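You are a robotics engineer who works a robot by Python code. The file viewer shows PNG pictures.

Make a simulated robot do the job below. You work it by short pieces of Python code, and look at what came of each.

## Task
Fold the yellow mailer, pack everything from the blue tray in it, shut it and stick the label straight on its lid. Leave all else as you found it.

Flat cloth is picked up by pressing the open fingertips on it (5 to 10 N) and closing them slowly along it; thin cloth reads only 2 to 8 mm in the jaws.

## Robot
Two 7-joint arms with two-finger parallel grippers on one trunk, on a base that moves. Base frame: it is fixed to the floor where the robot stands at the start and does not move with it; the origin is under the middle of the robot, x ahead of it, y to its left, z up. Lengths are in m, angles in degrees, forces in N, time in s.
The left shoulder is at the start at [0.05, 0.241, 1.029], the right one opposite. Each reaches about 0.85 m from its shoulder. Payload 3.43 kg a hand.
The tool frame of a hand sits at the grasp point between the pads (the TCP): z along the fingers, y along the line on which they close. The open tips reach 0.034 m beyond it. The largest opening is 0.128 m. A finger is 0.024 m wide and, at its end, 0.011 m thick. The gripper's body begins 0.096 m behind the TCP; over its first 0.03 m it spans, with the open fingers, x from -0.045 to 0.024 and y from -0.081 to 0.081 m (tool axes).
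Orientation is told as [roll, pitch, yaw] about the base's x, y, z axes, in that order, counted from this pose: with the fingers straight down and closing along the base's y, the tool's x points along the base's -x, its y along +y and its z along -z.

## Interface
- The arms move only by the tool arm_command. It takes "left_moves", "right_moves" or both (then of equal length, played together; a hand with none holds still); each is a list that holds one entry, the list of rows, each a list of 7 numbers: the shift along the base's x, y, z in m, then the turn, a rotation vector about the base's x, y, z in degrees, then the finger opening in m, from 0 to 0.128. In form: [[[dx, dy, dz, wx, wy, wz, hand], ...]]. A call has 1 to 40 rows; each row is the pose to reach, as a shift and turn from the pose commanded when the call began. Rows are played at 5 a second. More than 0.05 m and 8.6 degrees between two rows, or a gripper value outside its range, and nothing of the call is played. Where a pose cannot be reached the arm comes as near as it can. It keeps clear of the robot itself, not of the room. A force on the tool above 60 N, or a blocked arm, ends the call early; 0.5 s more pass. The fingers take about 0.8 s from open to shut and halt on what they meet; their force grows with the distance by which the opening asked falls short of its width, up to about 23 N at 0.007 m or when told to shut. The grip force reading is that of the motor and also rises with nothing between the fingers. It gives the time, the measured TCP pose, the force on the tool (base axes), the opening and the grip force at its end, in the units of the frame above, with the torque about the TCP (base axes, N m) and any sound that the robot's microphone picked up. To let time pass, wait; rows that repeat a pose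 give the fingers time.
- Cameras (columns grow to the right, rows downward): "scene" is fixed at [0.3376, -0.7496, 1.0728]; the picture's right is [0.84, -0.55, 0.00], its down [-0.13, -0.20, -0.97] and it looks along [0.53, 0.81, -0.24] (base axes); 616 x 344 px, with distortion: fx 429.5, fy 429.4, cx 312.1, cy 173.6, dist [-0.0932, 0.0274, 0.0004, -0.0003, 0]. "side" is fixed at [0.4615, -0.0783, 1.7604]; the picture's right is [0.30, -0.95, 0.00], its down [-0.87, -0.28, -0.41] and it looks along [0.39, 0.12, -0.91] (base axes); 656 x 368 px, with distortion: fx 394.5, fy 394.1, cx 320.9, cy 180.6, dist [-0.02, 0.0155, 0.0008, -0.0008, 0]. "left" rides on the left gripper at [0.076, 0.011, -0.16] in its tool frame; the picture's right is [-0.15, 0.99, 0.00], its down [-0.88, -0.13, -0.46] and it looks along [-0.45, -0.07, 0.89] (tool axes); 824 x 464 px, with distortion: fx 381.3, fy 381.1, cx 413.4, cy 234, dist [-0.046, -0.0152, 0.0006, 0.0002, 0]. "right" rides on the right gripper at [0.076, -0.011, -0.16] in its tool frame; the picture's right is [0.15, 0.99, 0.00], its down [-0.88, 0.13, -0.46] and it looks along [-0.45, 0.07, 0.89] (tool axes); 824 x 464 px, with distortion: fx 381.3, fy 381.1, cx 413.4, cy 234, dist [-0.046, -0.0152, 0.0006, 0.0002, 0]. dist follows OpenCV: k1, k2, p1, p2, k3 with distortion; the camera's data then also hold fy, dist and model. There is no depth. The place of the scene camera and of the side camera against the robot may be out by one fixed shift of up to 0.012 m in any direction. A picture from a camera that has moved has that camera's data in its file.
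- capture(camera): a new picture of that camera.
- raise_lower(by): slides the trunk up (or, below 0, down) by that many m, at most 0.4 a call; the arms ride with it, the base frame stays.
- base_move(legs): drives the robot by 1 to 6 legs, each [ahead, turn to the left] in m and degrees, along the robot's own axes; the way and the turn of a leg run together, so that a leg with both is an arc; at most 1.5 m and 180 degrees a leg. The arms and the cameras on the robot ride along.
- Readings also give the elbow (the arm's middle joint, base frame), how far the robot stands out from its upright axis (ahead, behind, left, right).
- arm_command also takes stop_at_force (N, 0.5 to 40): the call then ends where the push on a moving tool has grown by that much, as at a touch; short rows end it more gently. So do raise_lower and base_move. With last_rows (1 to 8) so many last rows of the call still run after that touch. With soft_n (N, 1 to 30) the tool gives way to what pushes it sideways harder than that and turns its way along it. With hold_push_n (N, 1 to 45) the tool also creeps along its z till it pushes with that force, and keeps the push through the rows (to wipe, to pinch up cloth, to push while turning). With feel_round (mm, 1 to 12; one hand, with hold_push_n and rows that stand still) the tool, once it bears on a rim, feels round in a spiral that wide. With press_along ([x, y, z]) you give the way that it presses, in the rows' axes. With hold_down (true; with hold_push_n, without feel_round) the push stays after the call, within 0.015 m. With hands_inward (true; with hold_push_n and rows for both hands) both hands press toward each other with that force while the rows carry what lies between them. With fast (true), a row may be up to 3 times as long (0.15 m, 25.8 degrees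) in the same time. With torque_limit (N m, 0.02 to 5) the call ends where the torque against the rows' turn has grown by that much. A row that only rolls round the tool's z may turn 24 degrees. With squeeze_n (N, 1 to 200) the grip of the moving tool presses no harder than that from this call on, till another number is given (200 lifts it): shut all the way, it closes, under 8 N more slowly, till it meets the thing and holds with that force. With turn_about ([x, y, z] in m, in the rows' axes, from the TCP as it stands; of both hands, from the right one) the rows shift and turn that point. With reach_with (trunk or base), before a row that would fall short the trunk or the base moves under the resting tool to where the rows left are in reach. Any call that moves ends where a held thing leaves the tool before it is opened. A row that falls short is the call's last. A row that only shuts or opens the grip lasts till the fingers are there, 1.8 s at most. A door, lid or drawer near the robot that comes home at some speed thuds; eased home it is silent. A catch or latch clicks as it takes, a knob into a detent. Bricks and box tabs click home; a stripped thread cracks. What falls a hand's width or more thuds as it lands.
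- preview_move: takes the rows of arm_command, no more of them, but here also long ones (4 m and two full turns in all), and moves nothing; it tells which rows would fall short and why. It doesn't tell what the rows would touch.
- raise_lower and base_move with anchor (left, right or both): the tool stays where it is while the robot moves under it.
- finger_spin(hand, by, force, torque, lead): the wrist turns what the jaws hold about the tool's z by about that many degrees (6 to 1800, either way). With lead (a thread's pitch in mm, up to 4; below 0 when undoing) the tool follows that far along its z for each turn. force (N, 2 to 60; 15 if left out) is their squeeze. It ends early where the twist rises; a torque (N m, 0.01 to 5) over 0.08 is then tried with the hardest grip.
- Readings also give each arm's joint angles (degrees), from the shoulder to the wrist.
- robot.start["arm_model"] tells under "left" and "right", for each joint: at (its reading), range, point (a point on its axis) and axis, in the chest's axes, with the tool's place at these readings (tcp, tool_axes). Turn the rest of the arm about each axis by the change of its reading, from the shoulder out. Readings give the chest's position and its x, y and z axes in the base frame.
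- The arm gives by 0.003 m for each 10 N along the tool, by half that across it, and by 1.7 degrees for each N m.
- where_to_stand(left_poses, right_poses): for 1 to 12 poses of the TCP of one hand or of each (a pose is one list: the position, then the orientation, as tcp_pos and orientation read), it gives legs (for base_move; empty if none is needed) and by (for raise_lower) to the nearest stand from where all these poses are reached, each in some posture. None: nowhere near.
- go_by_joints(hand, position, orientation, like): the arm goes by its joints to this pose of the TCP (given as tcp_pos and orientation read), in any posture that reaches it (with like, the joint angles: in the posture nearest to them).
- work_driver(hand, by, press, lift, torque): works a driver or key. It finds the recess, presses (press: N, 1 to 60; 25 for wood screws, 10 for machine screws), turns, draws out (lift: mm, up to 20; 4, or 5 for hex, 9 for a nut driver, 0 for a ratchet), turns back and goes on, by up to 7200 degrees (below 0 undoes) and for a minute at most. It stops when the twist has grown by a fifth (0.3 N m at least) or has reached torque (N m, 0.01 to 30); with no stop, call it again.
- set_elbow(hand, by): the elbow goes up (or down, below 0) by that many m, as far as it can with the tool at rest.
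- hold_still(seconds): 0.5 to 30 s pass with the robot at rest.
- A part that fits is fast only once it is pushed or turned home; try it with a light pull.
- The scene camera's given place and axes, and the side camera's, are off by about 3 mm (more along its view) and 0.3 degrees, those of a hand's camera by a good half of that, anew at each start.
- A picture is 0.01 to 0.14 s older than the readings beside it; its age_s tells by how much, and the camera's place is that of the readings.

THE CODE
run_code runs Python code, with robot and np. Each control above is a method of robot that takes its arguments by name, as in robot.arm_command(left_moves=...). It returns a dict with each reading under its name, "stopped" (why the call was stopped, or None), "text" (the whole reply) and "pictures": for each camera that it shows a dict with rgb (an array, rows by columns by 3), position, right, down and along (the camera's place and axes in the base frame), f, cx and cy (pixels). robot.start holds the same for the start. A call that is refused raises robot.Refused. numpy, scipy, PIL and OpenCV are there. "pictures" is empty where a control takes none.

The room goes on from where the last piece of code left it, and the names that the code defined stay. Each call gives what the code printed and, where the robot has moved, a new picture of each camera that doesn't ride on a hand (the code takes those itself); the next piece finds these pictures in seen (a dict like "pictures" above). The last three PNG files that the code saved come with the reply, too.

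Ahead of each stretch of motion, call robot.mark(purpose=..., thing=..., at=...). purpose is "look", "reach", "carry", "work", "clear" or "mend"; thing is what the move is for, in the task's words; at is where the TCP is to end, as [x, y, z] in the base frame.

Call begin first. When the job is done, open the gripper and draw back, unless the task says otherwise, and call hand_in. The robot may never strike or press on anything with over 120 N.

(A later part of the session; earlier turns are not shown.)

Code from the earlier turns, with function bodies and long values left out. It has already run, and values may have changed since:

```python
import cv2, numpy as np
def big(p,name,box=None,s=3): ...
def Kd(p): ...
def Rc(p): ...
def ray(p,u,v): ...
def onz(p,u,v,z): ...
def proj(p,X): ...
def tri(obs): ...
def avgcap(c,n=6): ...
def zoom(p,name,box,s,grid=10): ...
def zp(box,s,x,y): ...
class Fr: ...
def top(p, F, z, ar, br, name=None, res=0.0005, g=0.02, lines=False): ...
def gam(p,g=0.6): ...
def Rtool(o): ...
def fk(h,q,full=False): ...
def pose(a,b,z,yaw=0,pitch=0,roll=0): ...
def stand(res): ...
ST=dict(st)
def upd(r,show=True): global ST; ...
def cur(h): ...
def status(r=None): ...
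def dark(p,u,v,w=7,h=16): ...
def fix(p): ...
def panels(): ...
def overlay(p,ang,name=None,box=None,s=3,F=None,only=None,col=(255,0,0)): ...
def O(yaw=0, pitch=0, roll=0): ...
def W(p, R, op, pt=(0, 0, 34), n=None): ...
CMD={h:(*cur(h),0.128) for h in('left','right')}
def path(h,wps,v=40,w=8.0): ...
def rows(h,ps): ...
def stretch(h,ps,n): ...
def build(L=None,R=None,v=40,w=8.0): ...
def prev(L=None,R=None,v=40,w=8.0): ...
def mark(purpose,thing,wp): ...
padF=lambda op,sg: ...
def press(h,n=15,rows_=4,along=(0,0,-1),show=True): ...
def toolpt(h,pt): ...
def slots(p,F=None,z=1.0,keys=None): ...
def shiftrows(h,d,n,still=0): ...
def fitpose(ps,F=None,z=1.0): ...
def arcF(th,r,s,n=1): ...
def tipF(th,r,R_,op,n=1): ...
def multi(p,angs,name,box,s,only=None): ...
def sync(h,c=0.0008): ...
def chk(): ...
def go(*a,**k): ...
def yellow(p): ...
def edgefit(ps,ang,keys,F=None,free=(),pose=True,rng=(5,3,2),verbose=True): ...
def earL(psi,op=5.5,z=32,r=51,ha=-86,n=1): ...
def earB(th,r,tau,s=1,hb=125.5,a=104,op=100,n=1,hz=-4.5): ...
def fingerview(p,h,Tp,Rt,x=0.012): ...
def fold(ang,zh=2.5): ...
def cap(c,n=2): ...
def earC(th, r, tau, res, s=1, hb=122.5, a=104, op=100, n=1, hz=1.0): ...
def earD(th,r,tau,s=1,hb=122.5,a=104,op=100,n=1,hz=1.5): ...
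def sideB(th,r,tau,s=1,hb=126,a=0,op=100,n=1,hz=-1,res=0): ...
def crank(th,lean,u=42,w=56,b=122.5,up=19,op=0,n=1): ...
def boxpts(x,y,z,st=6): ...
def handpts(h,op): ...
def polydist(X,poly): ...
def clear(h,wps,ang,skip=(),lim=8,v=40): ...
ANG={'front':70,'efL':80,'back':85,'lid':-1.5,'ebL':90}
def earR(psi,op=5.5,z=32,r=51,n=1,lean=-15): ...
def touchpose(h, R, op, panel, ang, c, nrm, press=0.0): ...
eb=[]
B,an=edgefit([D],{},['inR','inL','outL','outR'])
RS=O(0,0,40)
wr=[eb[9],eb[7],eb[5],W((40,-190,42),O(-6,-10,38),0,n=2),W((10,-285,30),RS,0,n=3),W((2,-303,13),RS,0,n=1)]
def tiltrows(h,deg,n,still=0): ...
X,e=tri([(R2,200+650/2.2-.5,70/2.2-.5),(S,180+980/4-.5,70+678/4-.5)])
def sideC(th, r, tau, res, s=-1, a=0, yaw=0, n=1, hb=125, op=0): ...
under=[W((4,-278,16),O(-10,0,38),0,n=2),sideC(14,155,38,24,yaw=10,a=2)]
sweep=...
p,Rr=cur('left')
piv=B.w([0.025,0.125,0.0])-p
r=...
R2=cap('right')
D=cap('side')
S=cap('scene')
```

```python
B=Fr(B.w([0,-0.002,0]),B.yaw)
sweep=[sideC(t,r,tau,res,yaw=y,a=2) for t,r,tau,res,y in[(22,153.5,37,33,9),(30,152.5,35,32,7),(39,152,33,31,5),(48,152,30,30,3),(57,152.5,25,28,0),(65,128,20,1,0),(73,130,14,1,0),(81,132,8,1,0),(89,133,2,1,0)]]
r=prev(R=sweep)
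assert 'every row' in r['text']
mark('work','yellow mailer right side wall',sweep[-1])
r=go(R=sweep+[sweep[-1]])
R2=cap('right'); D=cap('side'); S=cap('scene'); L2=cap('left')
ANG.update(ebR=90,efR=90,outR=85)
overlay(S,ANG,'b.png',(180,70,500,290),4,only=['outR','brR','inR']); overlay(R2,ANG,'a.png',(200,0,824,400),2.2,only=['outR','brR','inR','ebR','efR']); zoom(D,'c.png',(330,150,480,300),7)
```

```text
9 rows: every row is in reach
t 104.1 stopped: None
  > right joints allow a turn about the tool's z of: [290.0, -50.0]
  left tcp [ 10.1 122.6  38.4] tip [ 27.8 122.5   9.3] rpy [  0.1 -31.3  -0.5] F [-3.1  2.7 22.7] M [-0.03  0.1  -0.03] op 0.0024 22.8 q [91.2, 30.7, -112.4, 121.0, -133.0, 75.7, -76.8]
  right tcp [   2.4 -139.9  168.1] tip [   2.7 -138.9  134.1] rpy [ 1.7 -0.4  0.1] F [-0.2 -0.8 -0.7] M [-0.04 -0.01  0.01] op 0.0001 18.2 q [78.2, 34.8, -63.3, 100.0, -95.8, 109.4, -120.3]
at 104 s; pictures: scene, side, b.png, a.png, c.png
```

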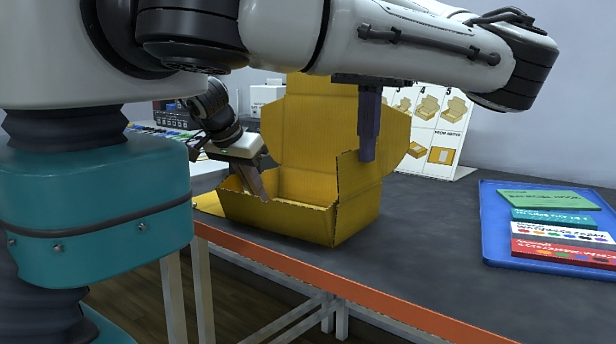

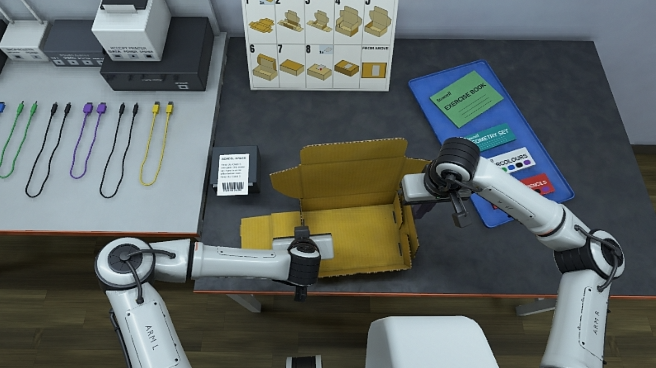

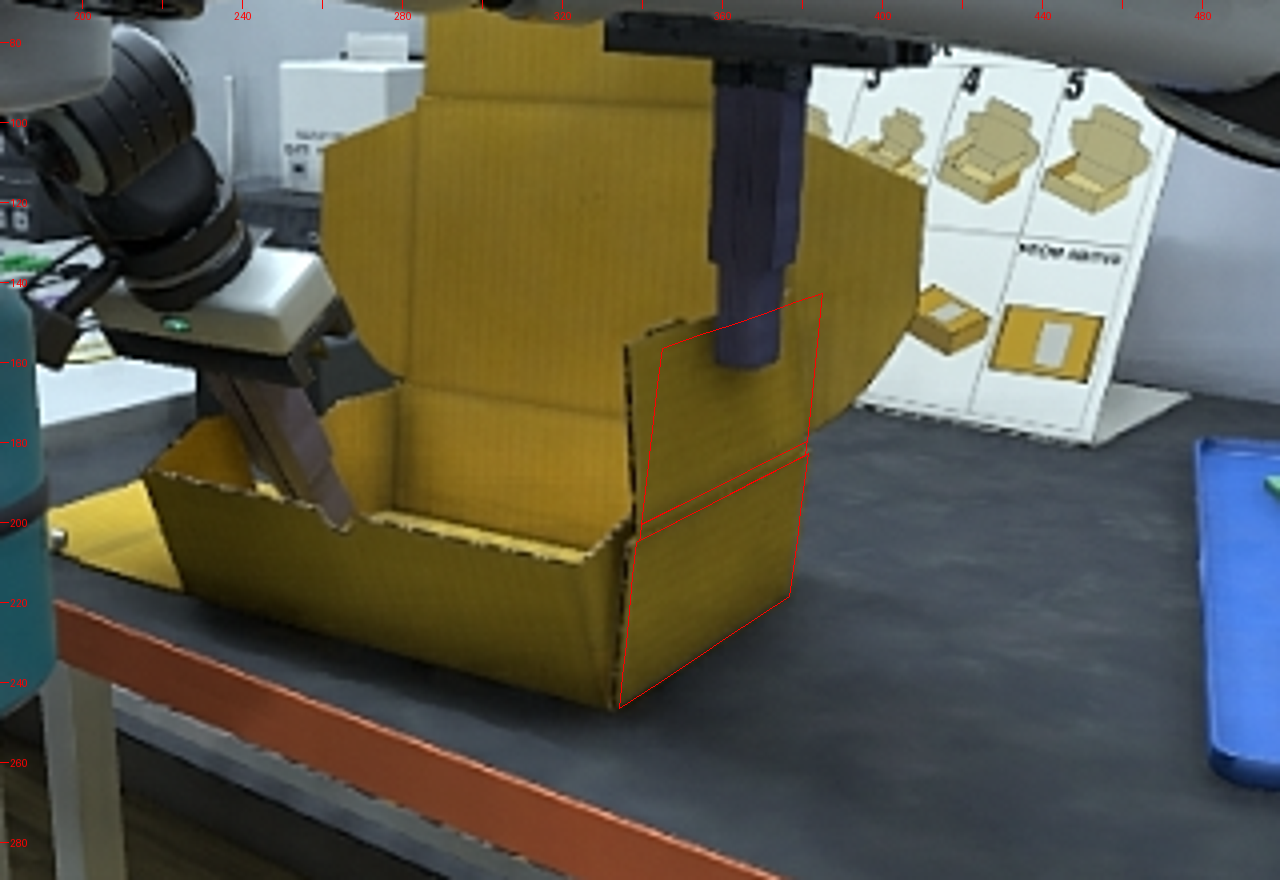

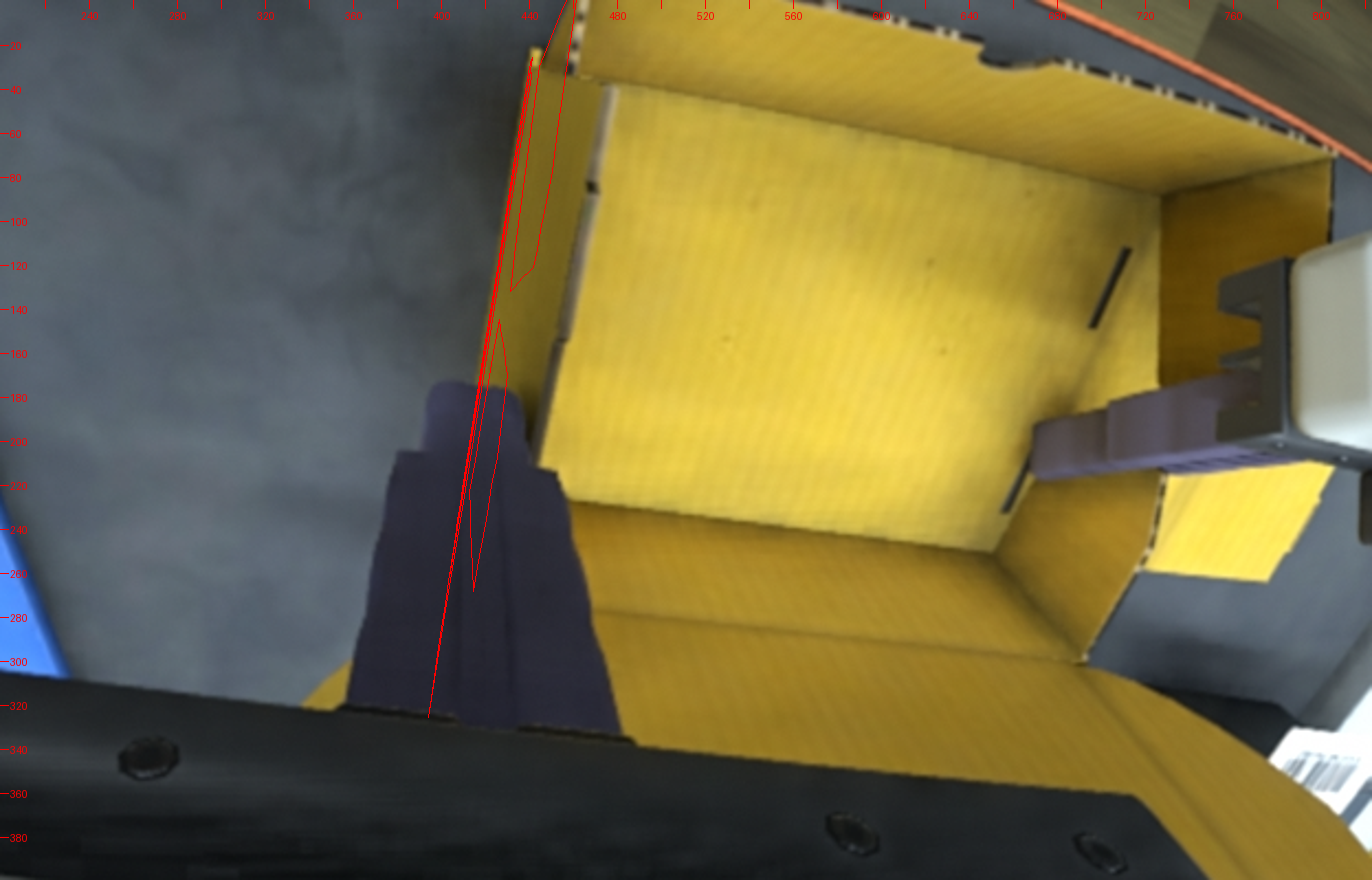

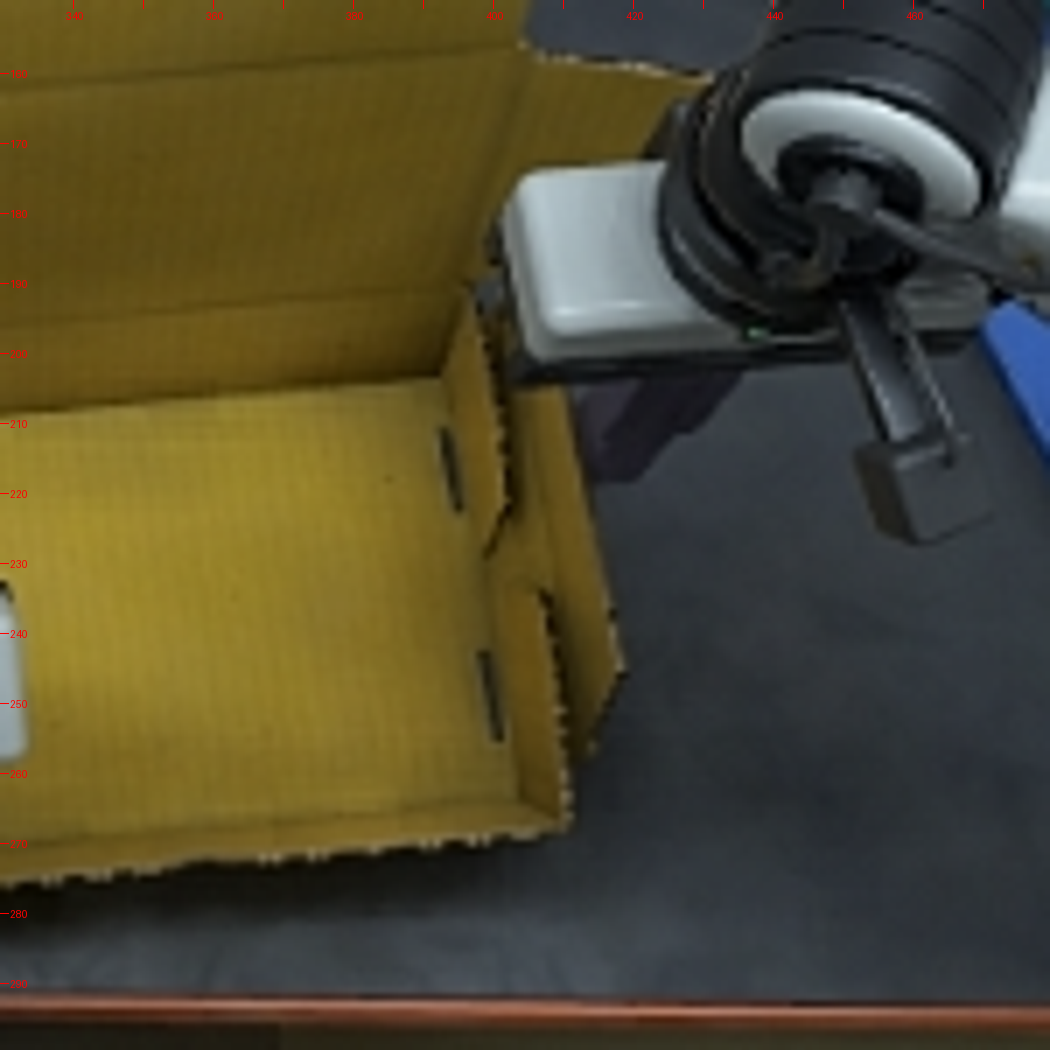

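```python
def roll(phi,r,op,s=-1,a=2,hb=121.5,hz=79.5,n=1,tau=0):
    # leading (inboard) finger works; phi = inner wall's turn from upright
    t=np.radians(phi); c=np.array([a,s*(hb-r*np.sin(t)-1.5*-np.cos(t)),hz+r*np.cos(t)+1.5*np.sin(t)])
    y=np.interp(phi,[70,110],[9.5,0])   # contact moves from the back corner to the pad's edge
    return W(c,O(0,0,-s*tau),op,pt=(0,-s*(op/2+y),34),n=n)
rl=[roll(10,54,0),roll(22,54,8),roll(35,54,20),roll(48,54,32),roll(62,54,45)]
r=prev(R=rl)
assert 'every row' in r['text']
mark('work','yellow mailer right inner wall',rl[-1])
r=go(R=rl+[rl[-1]])
R2=cap('right'); D=cap('side'); S=cap('scene'); L2=cap('left')
ANG.update(outR=90,brR=30,inR=30)
overlay(S,ANG,'b.png',(280,120,420,260),8,only=['outR','brR','inR']); overlay(R2,ANG,'a.png',(200,0,824,400),2.2,only=['outR','brR','inR','ebR','efR']); zoom(D,'c.png',(330,150,480,300),7)
```

```text
5 rows: every row is in reach
t 105.6 stopped: None
  > right joints allow a turn about the tool's z of: [290.0, -50.0]
  left tcp [ 10.1 122.7  38.3] tip [ 27.9 122.6   9.3] rpy [  0.2 -31.4  -0.6] F [-3.5  1.7 20.9] M [ 0.09  0.07 -0.08] op 0.0024 23.4 q [91.2, 30.6, -112.4, 120.9, -133.0, 75.7, -76.8]
  right tcp [   2.  -106.3  144.3] tip [   2.1 -106.1  110.3] rpy [ 0.2 -0.2 -0.1] F [ 0.4 -0.6  2.7] M [ 0.08  0.02 -0.04] op 0.0446 0.1 q [84.0, 31.4, -75.7, 98.7, -93.4, 101.5, -115.9]
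at 106 s; pictures: scene, side, b.png, a.png, c.png
```

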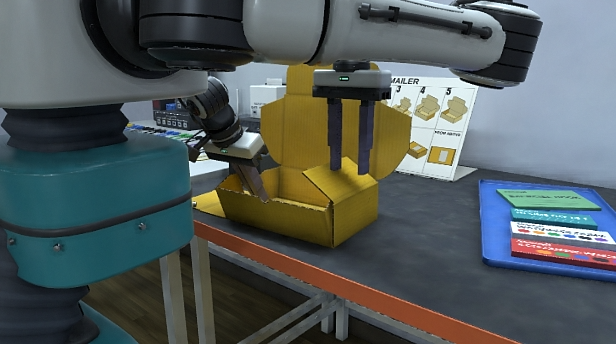

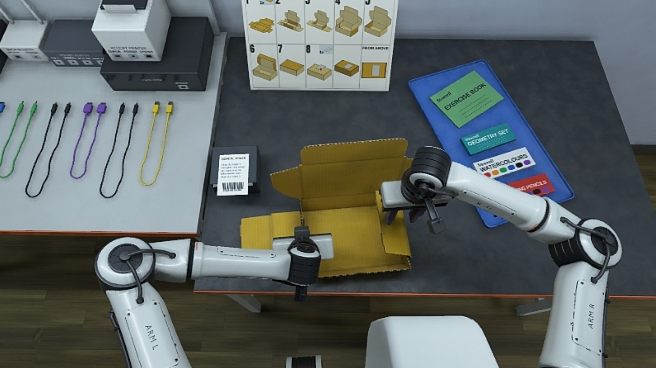

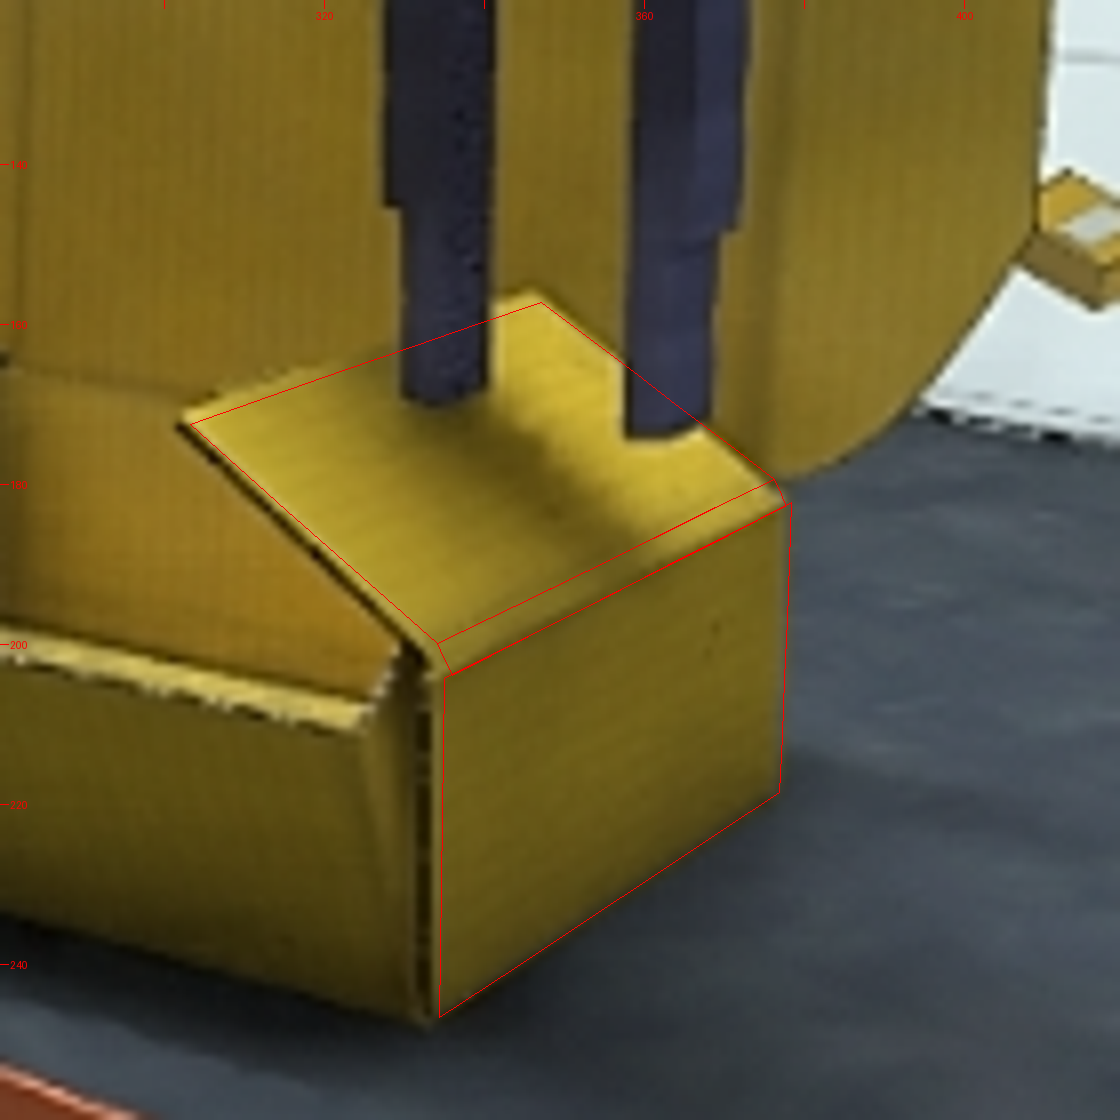

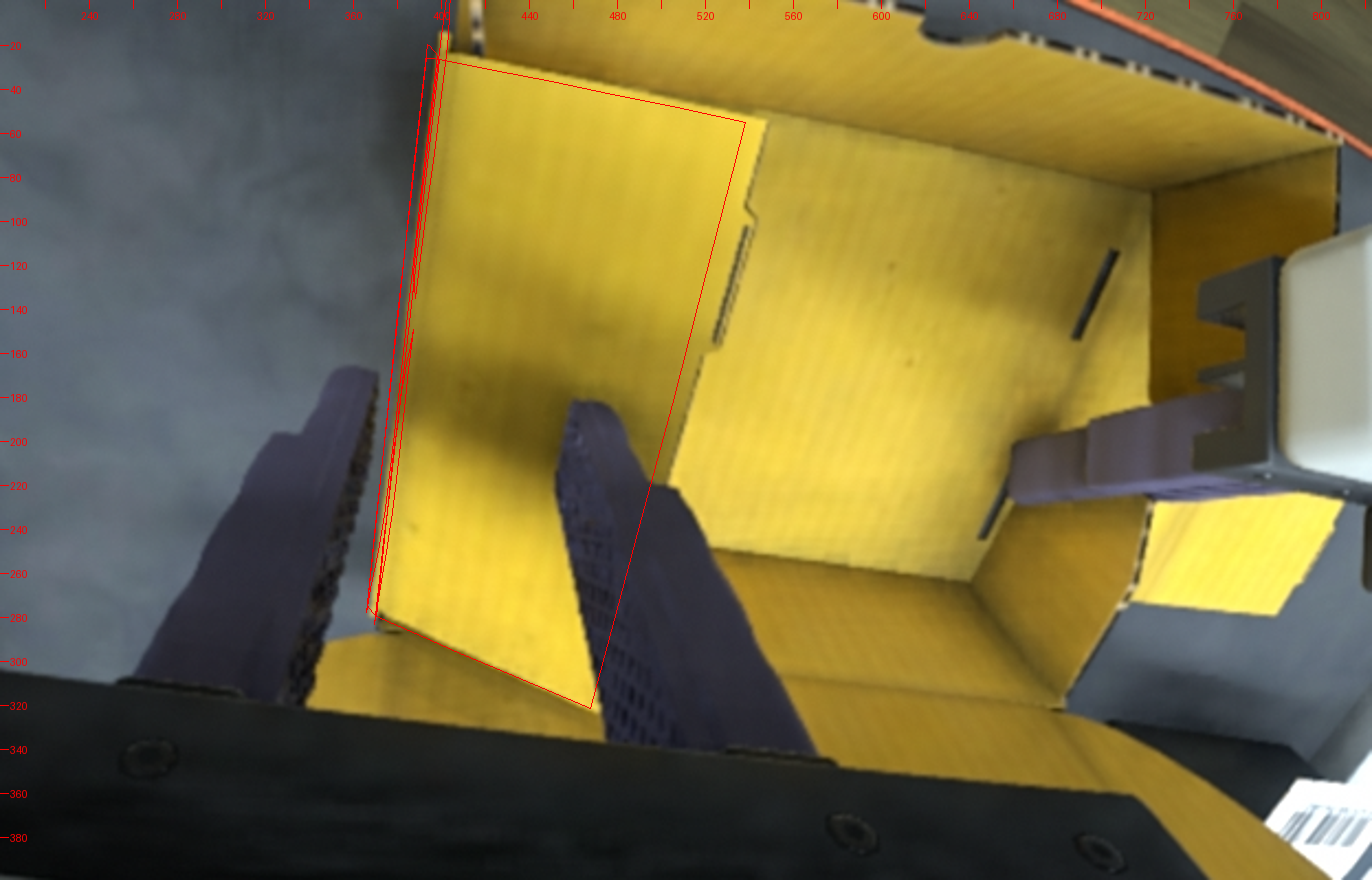

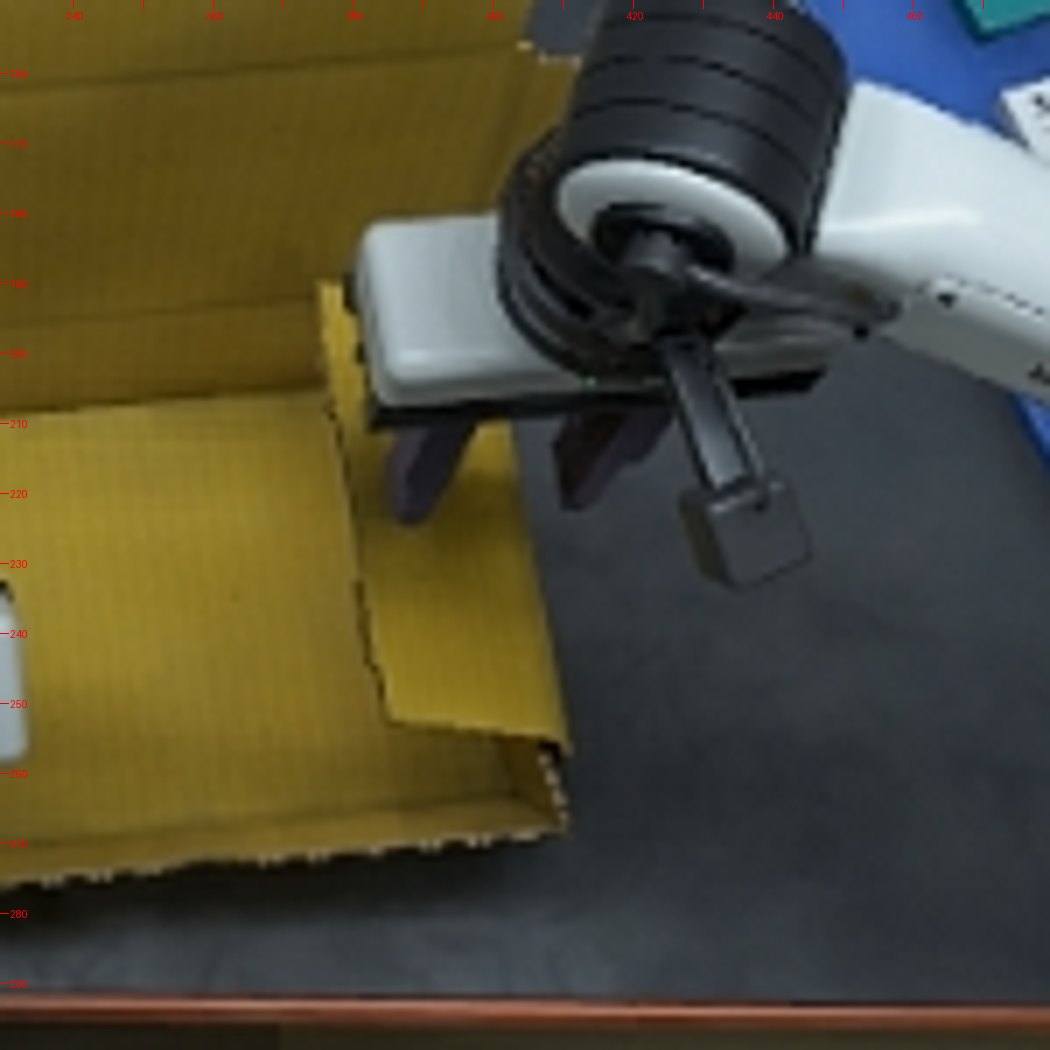

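```python
def roll2(phi,r,bout,s=-1,a=2,n=1):
    hb=np.interp(phi,[60,180],[121.5,119]); hz=np.interp(phi,[60,180],[79.5,77])
    t=np.radians(phi); bc=hb-r*np.sin(t)+1.5*np.cos(t); zc=hz+r*np.cos(t)+1.5*np.sin(t)
    bpad=bc+np.interp(phi,[70,110],[9.5,0]); op=bout-bpad
    return W((a,s*(bpad+op/2),zc),O(0),op,n=n)
rl=[roll2(76,55,137),roll2(91,56,140),roll2(106,56,137),roll2(121,56,132),roll2(135,57,129)]
mark('work','yellow mailer right inner wall',rl[-1])
r=go(R=rl+[rl[-1]])
R2=cap('right'); D=cap('side'); S=cap('scene'); L2=cap('left')
ANG.update(outR=90,brR=67,inR=68)
overlay(S,ANG,'b.png',(280,120,420,260),8,only=['outR','brR','inR']); overlay(R2,ANG,'a.png',(200,0,824,400),2.2,only=['outR','brR','inR']); zoom(L2,'c.png',(0,0,600,350),2.4)
```

```text
t 107.1 stopped: stopped in row 6 (right hand): the force on the tool passed its limit at 68 N (the readings are from after the stop); the commanded pose is now the measured one
  > right joints allow a turn about the tool's z of: [290.0, -50.0]
  > stops so far: 1, the hardest at 68 N
  > stopped in row 6 (right hand): the force on the tool passed its limit at 68 N (the readings are from after the stop); the commanded pose is now the measured one
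  left tcp [ 12.8 124.4  39.2] tip [ 30.3 124.1  10. ] rpy [ -0.1 -30.9  -0.7] F [0.2 2.7 5.6] M [ 0.02  0.19 -0.11] op 0.0024 22.7 q [91.5, 31.2, -112.2, 120.5, -132.1, 74.7, -78.1]
  right tcp [   6.6 -100.7  123.9] tip [  7.2 -98.2  90. ] rpy [ 4.2 -1.   0.1] F [ 2.2 -3.2  9. ] M [ 0.25 -0.06 -0.07] op 0.0503 0.0 q [81.1, 33.2, -75.3, 99.4, -94.6, 96.7, -117.6]
at 107 s; hardest force stop 68 N; pictures: scene, side, b.png, a.png, c.png
```

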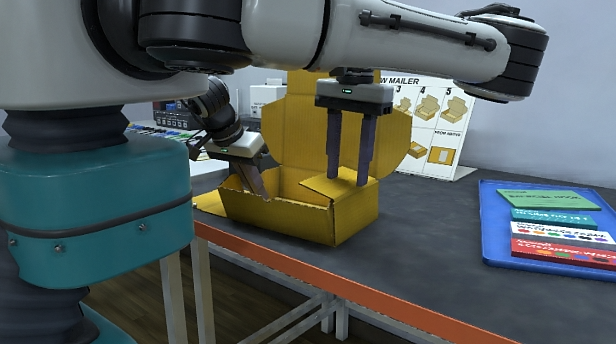

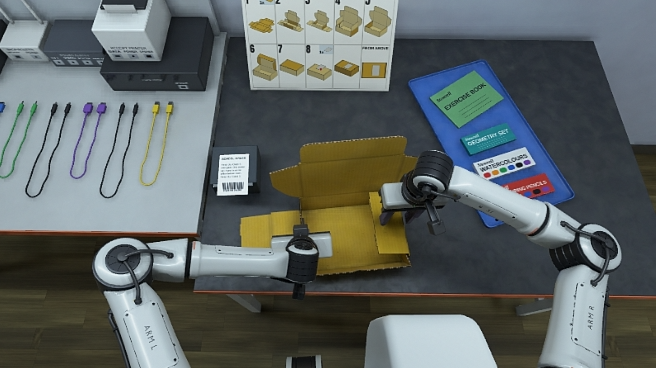

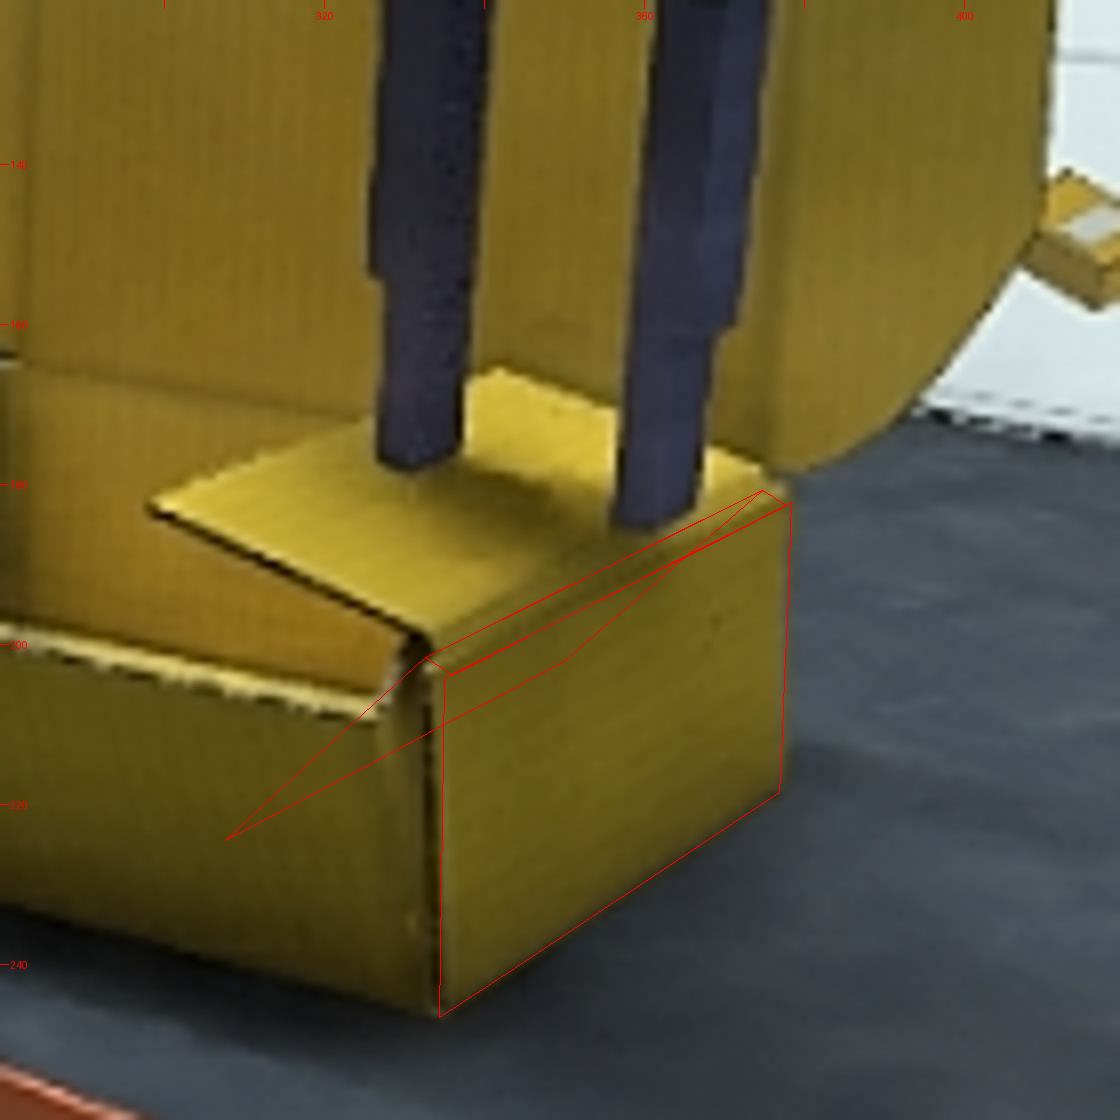

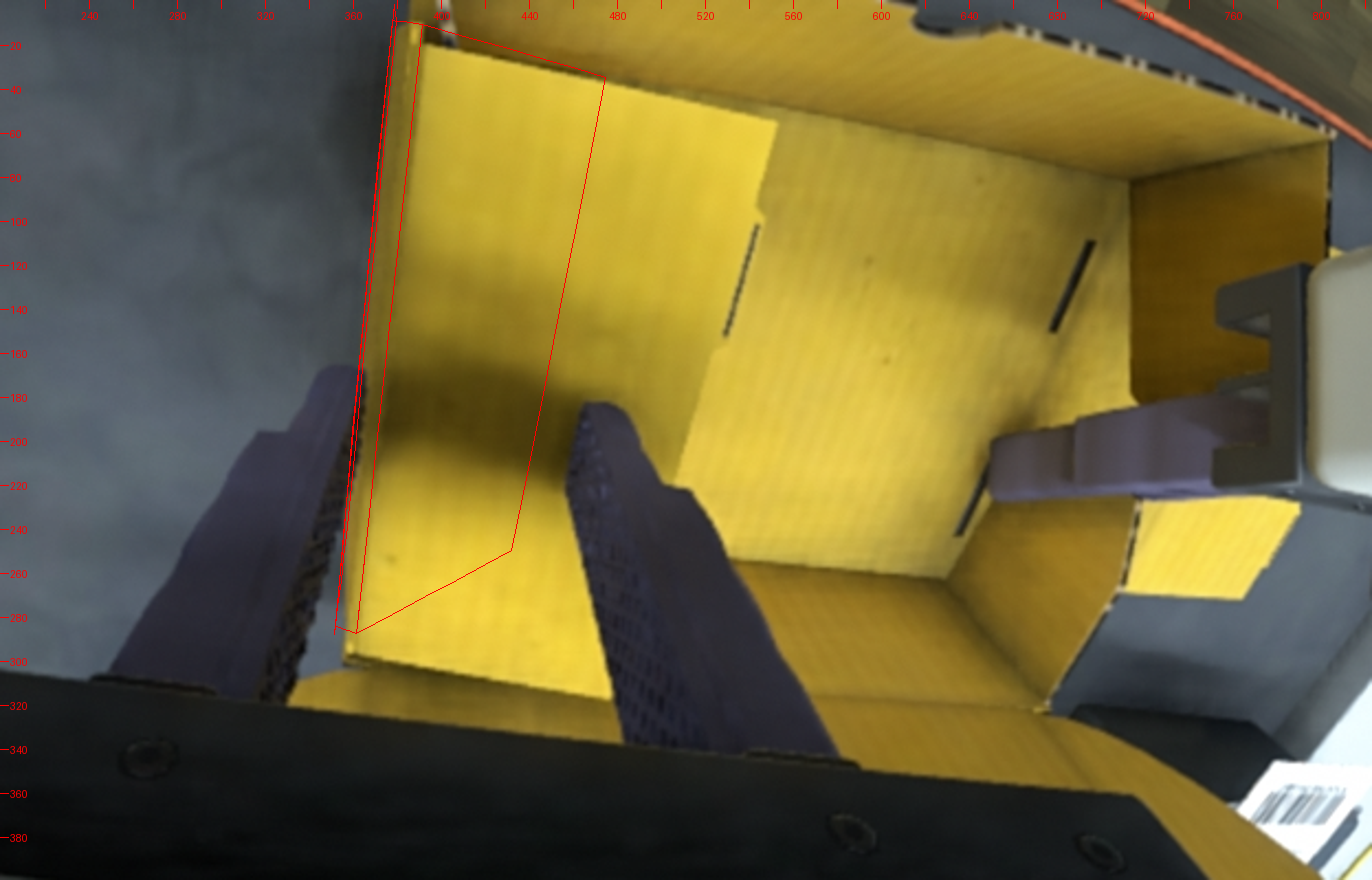

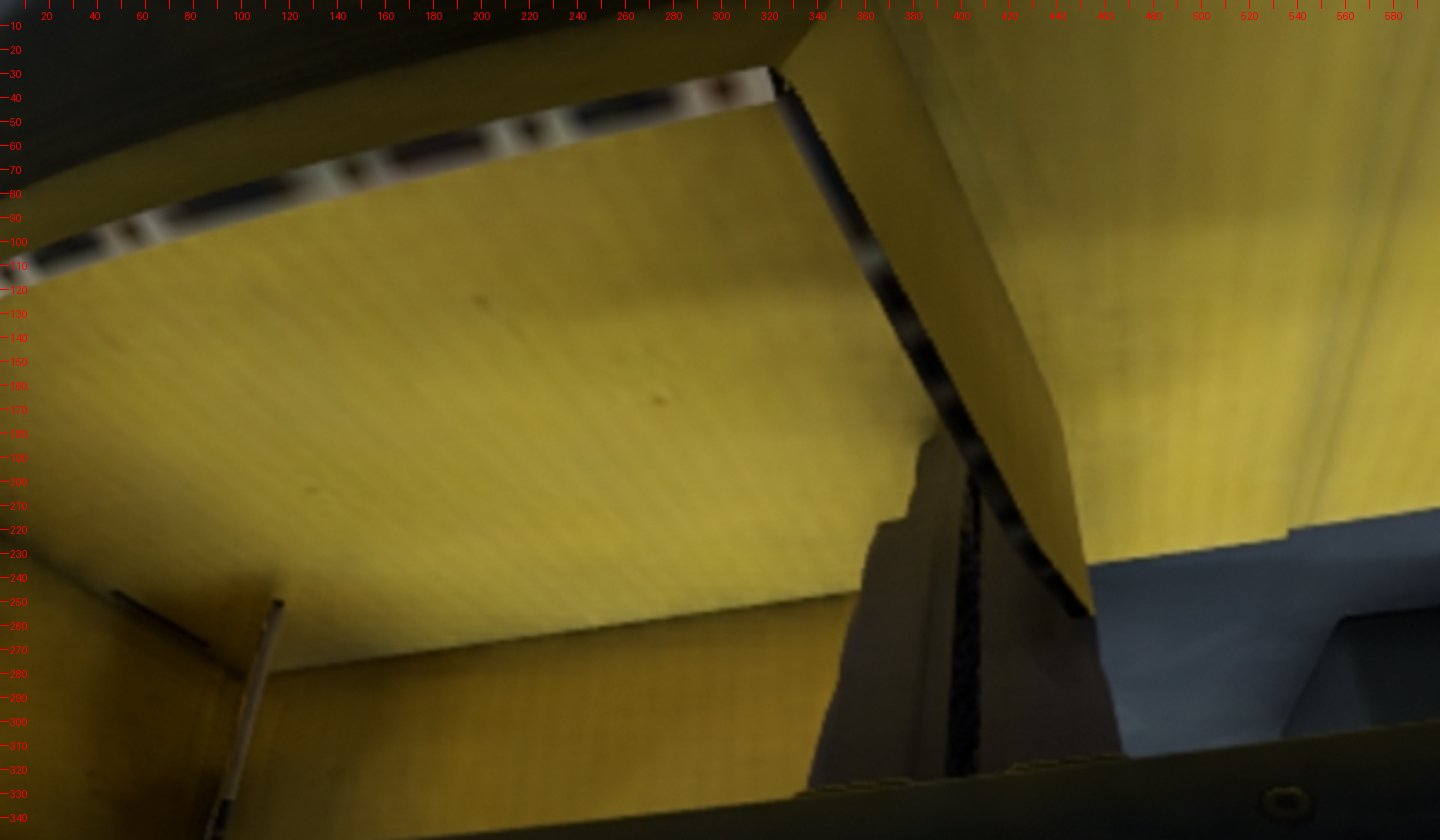

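```python
B,an=edgefit([D],dict(ANG),['inL','outL'])
_,an=edgefit([D],{'back':86,'lid':0},['tuck','duR','duL'],free=['back','lid'],pose=False,rng=(6,3,2))
X=onz(L2,116,250,B.o[2]+0.010); print('ear tip',B.l(X)*1000)
A0=dict(ANG,outR=91,brR=35,inR=45,front=73,back=86)
multi(gam(L2,0.6),[dict(A0,ebR=115,efR=90),dict(A0,ebR=130,efR=105),dict(A0,ebR=145,efR=120)],'a.png',(0,100,300,400),4.5,['ebR','efR'])
print(slots(R2,B,3),slots(L2,B,3))
multi(S,[dict(A0,front=70),dict(A0,front=78)],'b.png',(200,140,400,260),7,['front','outR','brR','inR'])
```

```text
edgefit [6.5 2.9 0.9] n [33] med 0.17 | in BT [-12.1  -3.8   0. ] 3.52
edgefit [ 0.  -0.  -0.  86.2 -0.2] n [75] med 0.35 | in BT [-12.1  -3.8   0. ] 3.52
ear tip [ 28.26390117 -63.13310067  10.        ]
{'LF': (array([-44.97740334, 119.41810345,   3.        ]), array([687.42358013, 129.01804446]), np.float64(33.25), np.float64(4.0))} {}
at 107 s; pictures: a.png, b.png
```

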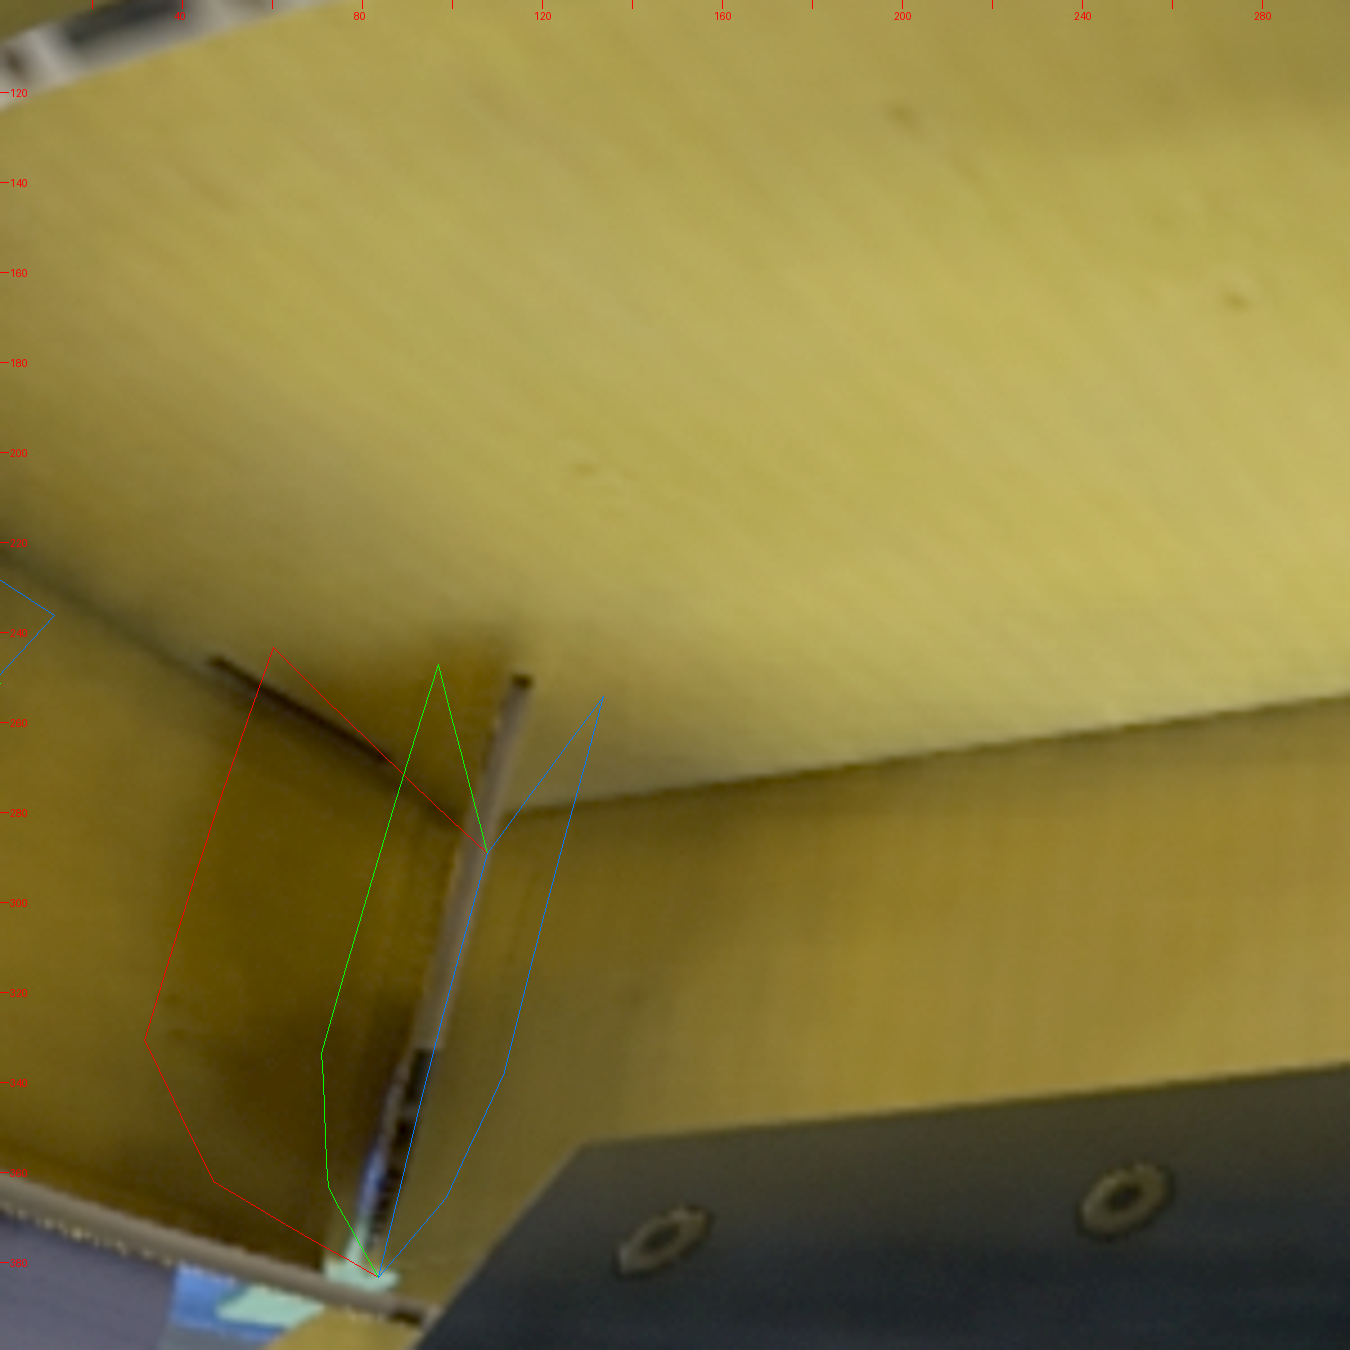

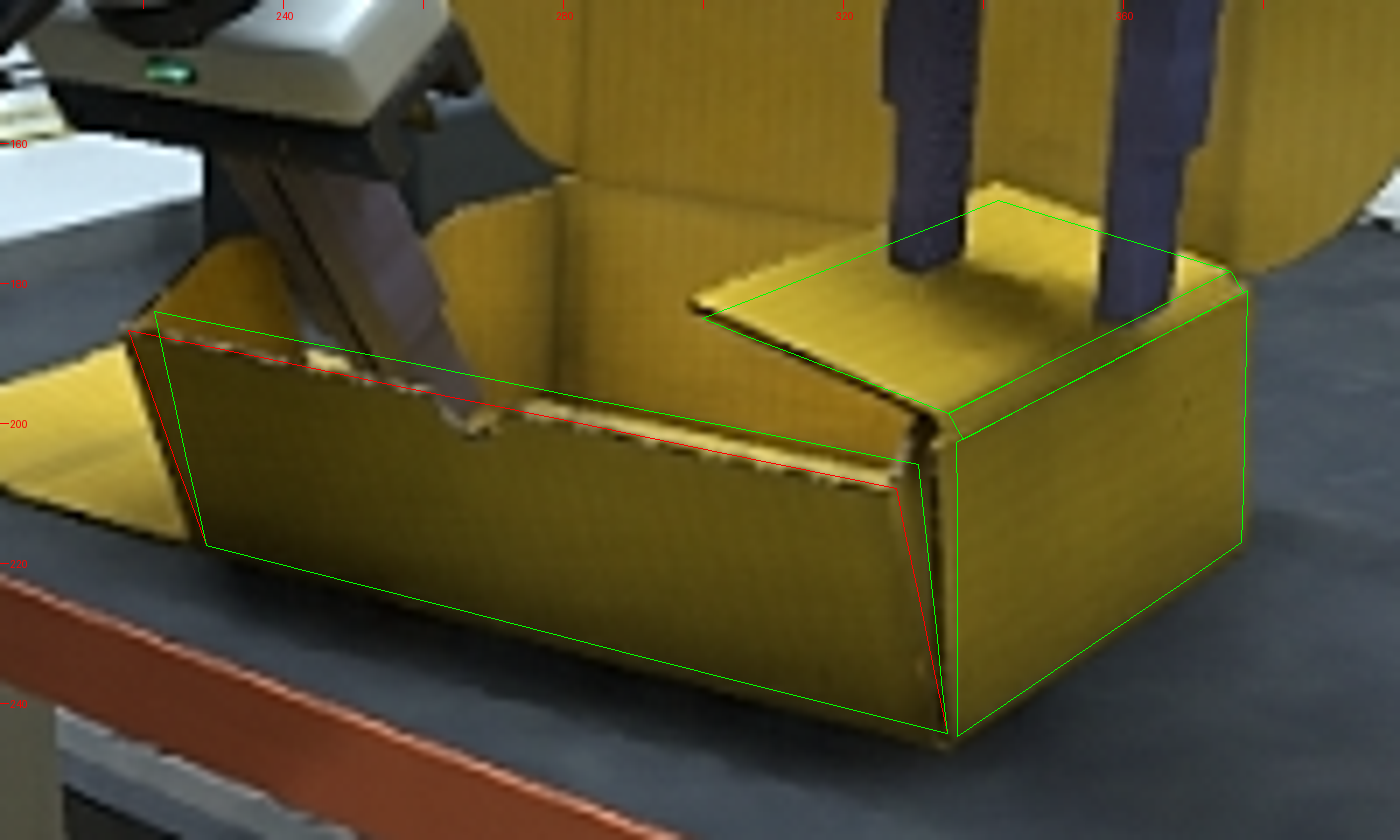

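```python
B=Fr(B.w([-0.0022,0,0]),B.yaw-0.3)
sync('right'); sync('left'); print(toolpt('right',(0,25+9,34)))
def rin(bc,zc,op,s=-1,a=2,y=9.5,n=1,tau=0): return W((a,s*bc,zc),O(0,0,-s*tau),op,pt=(0,-s*(op/2+y),34),n=n)
rl=[rin(70,100,50,n=1),rin(77,104,50),rin(83,105,50)]
mark('mend','yellow mailer right inner wall',rl[-1])
r=go(R=rl+[rl[-1]])
R2=cap('right'); D=cap('side'); S=cap('scene'); L2=cap('left')
A0=dict(ANG,outR=86,brR=35,inR=35,front=72,back=86)
multi(gam(L2,0.6),[dict(A0,ebR=90,efR=90),dict(A0,ebR=110,efR=105)],'a.png',(0,0,500,400),3,['ebR','efR'])
overlay(S,A0,'b.png',(280,120,420,260),8,only=['outR','brR','inR']); overlay(R2,A0,'c.png',(200,0,824,400),2.2,only=['outR','brR','inR'])
```

```text
[  2.1 -67.2  92.5]
t 108.0 stopped: None
  > right joints allow a turn about the tool's z of: [290.0, -50.0]
  > stops so far: 1, the hardest at 68 N
  left tcp [ 10.7 119.7  38.5] tip [ 28.1 119.4   9.3] rpy [  0.1 -30.7  -1.3] F [2.7 2.1 7.8] M [0.06 0.39 0.04] op 0.0024 22.7 q [91.4, 30.8, -112.1, 120.2, -131.9, 75.1, -77.8]
  right tcp [   2.  -118.9  143.4] tip [   1.9 -119.4  109.4] rpy [-0.9  0.2  0.2] F [-0.7 -0.4  2.3] M [0.   0.01 0.03] op 0.0497 0.0 q [84.4, 31.8, -76.1, 97.4, -93.6, 102.3, -118.6]
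at 108 s; pictures: scene, side, a.png, b.png, c.png
```

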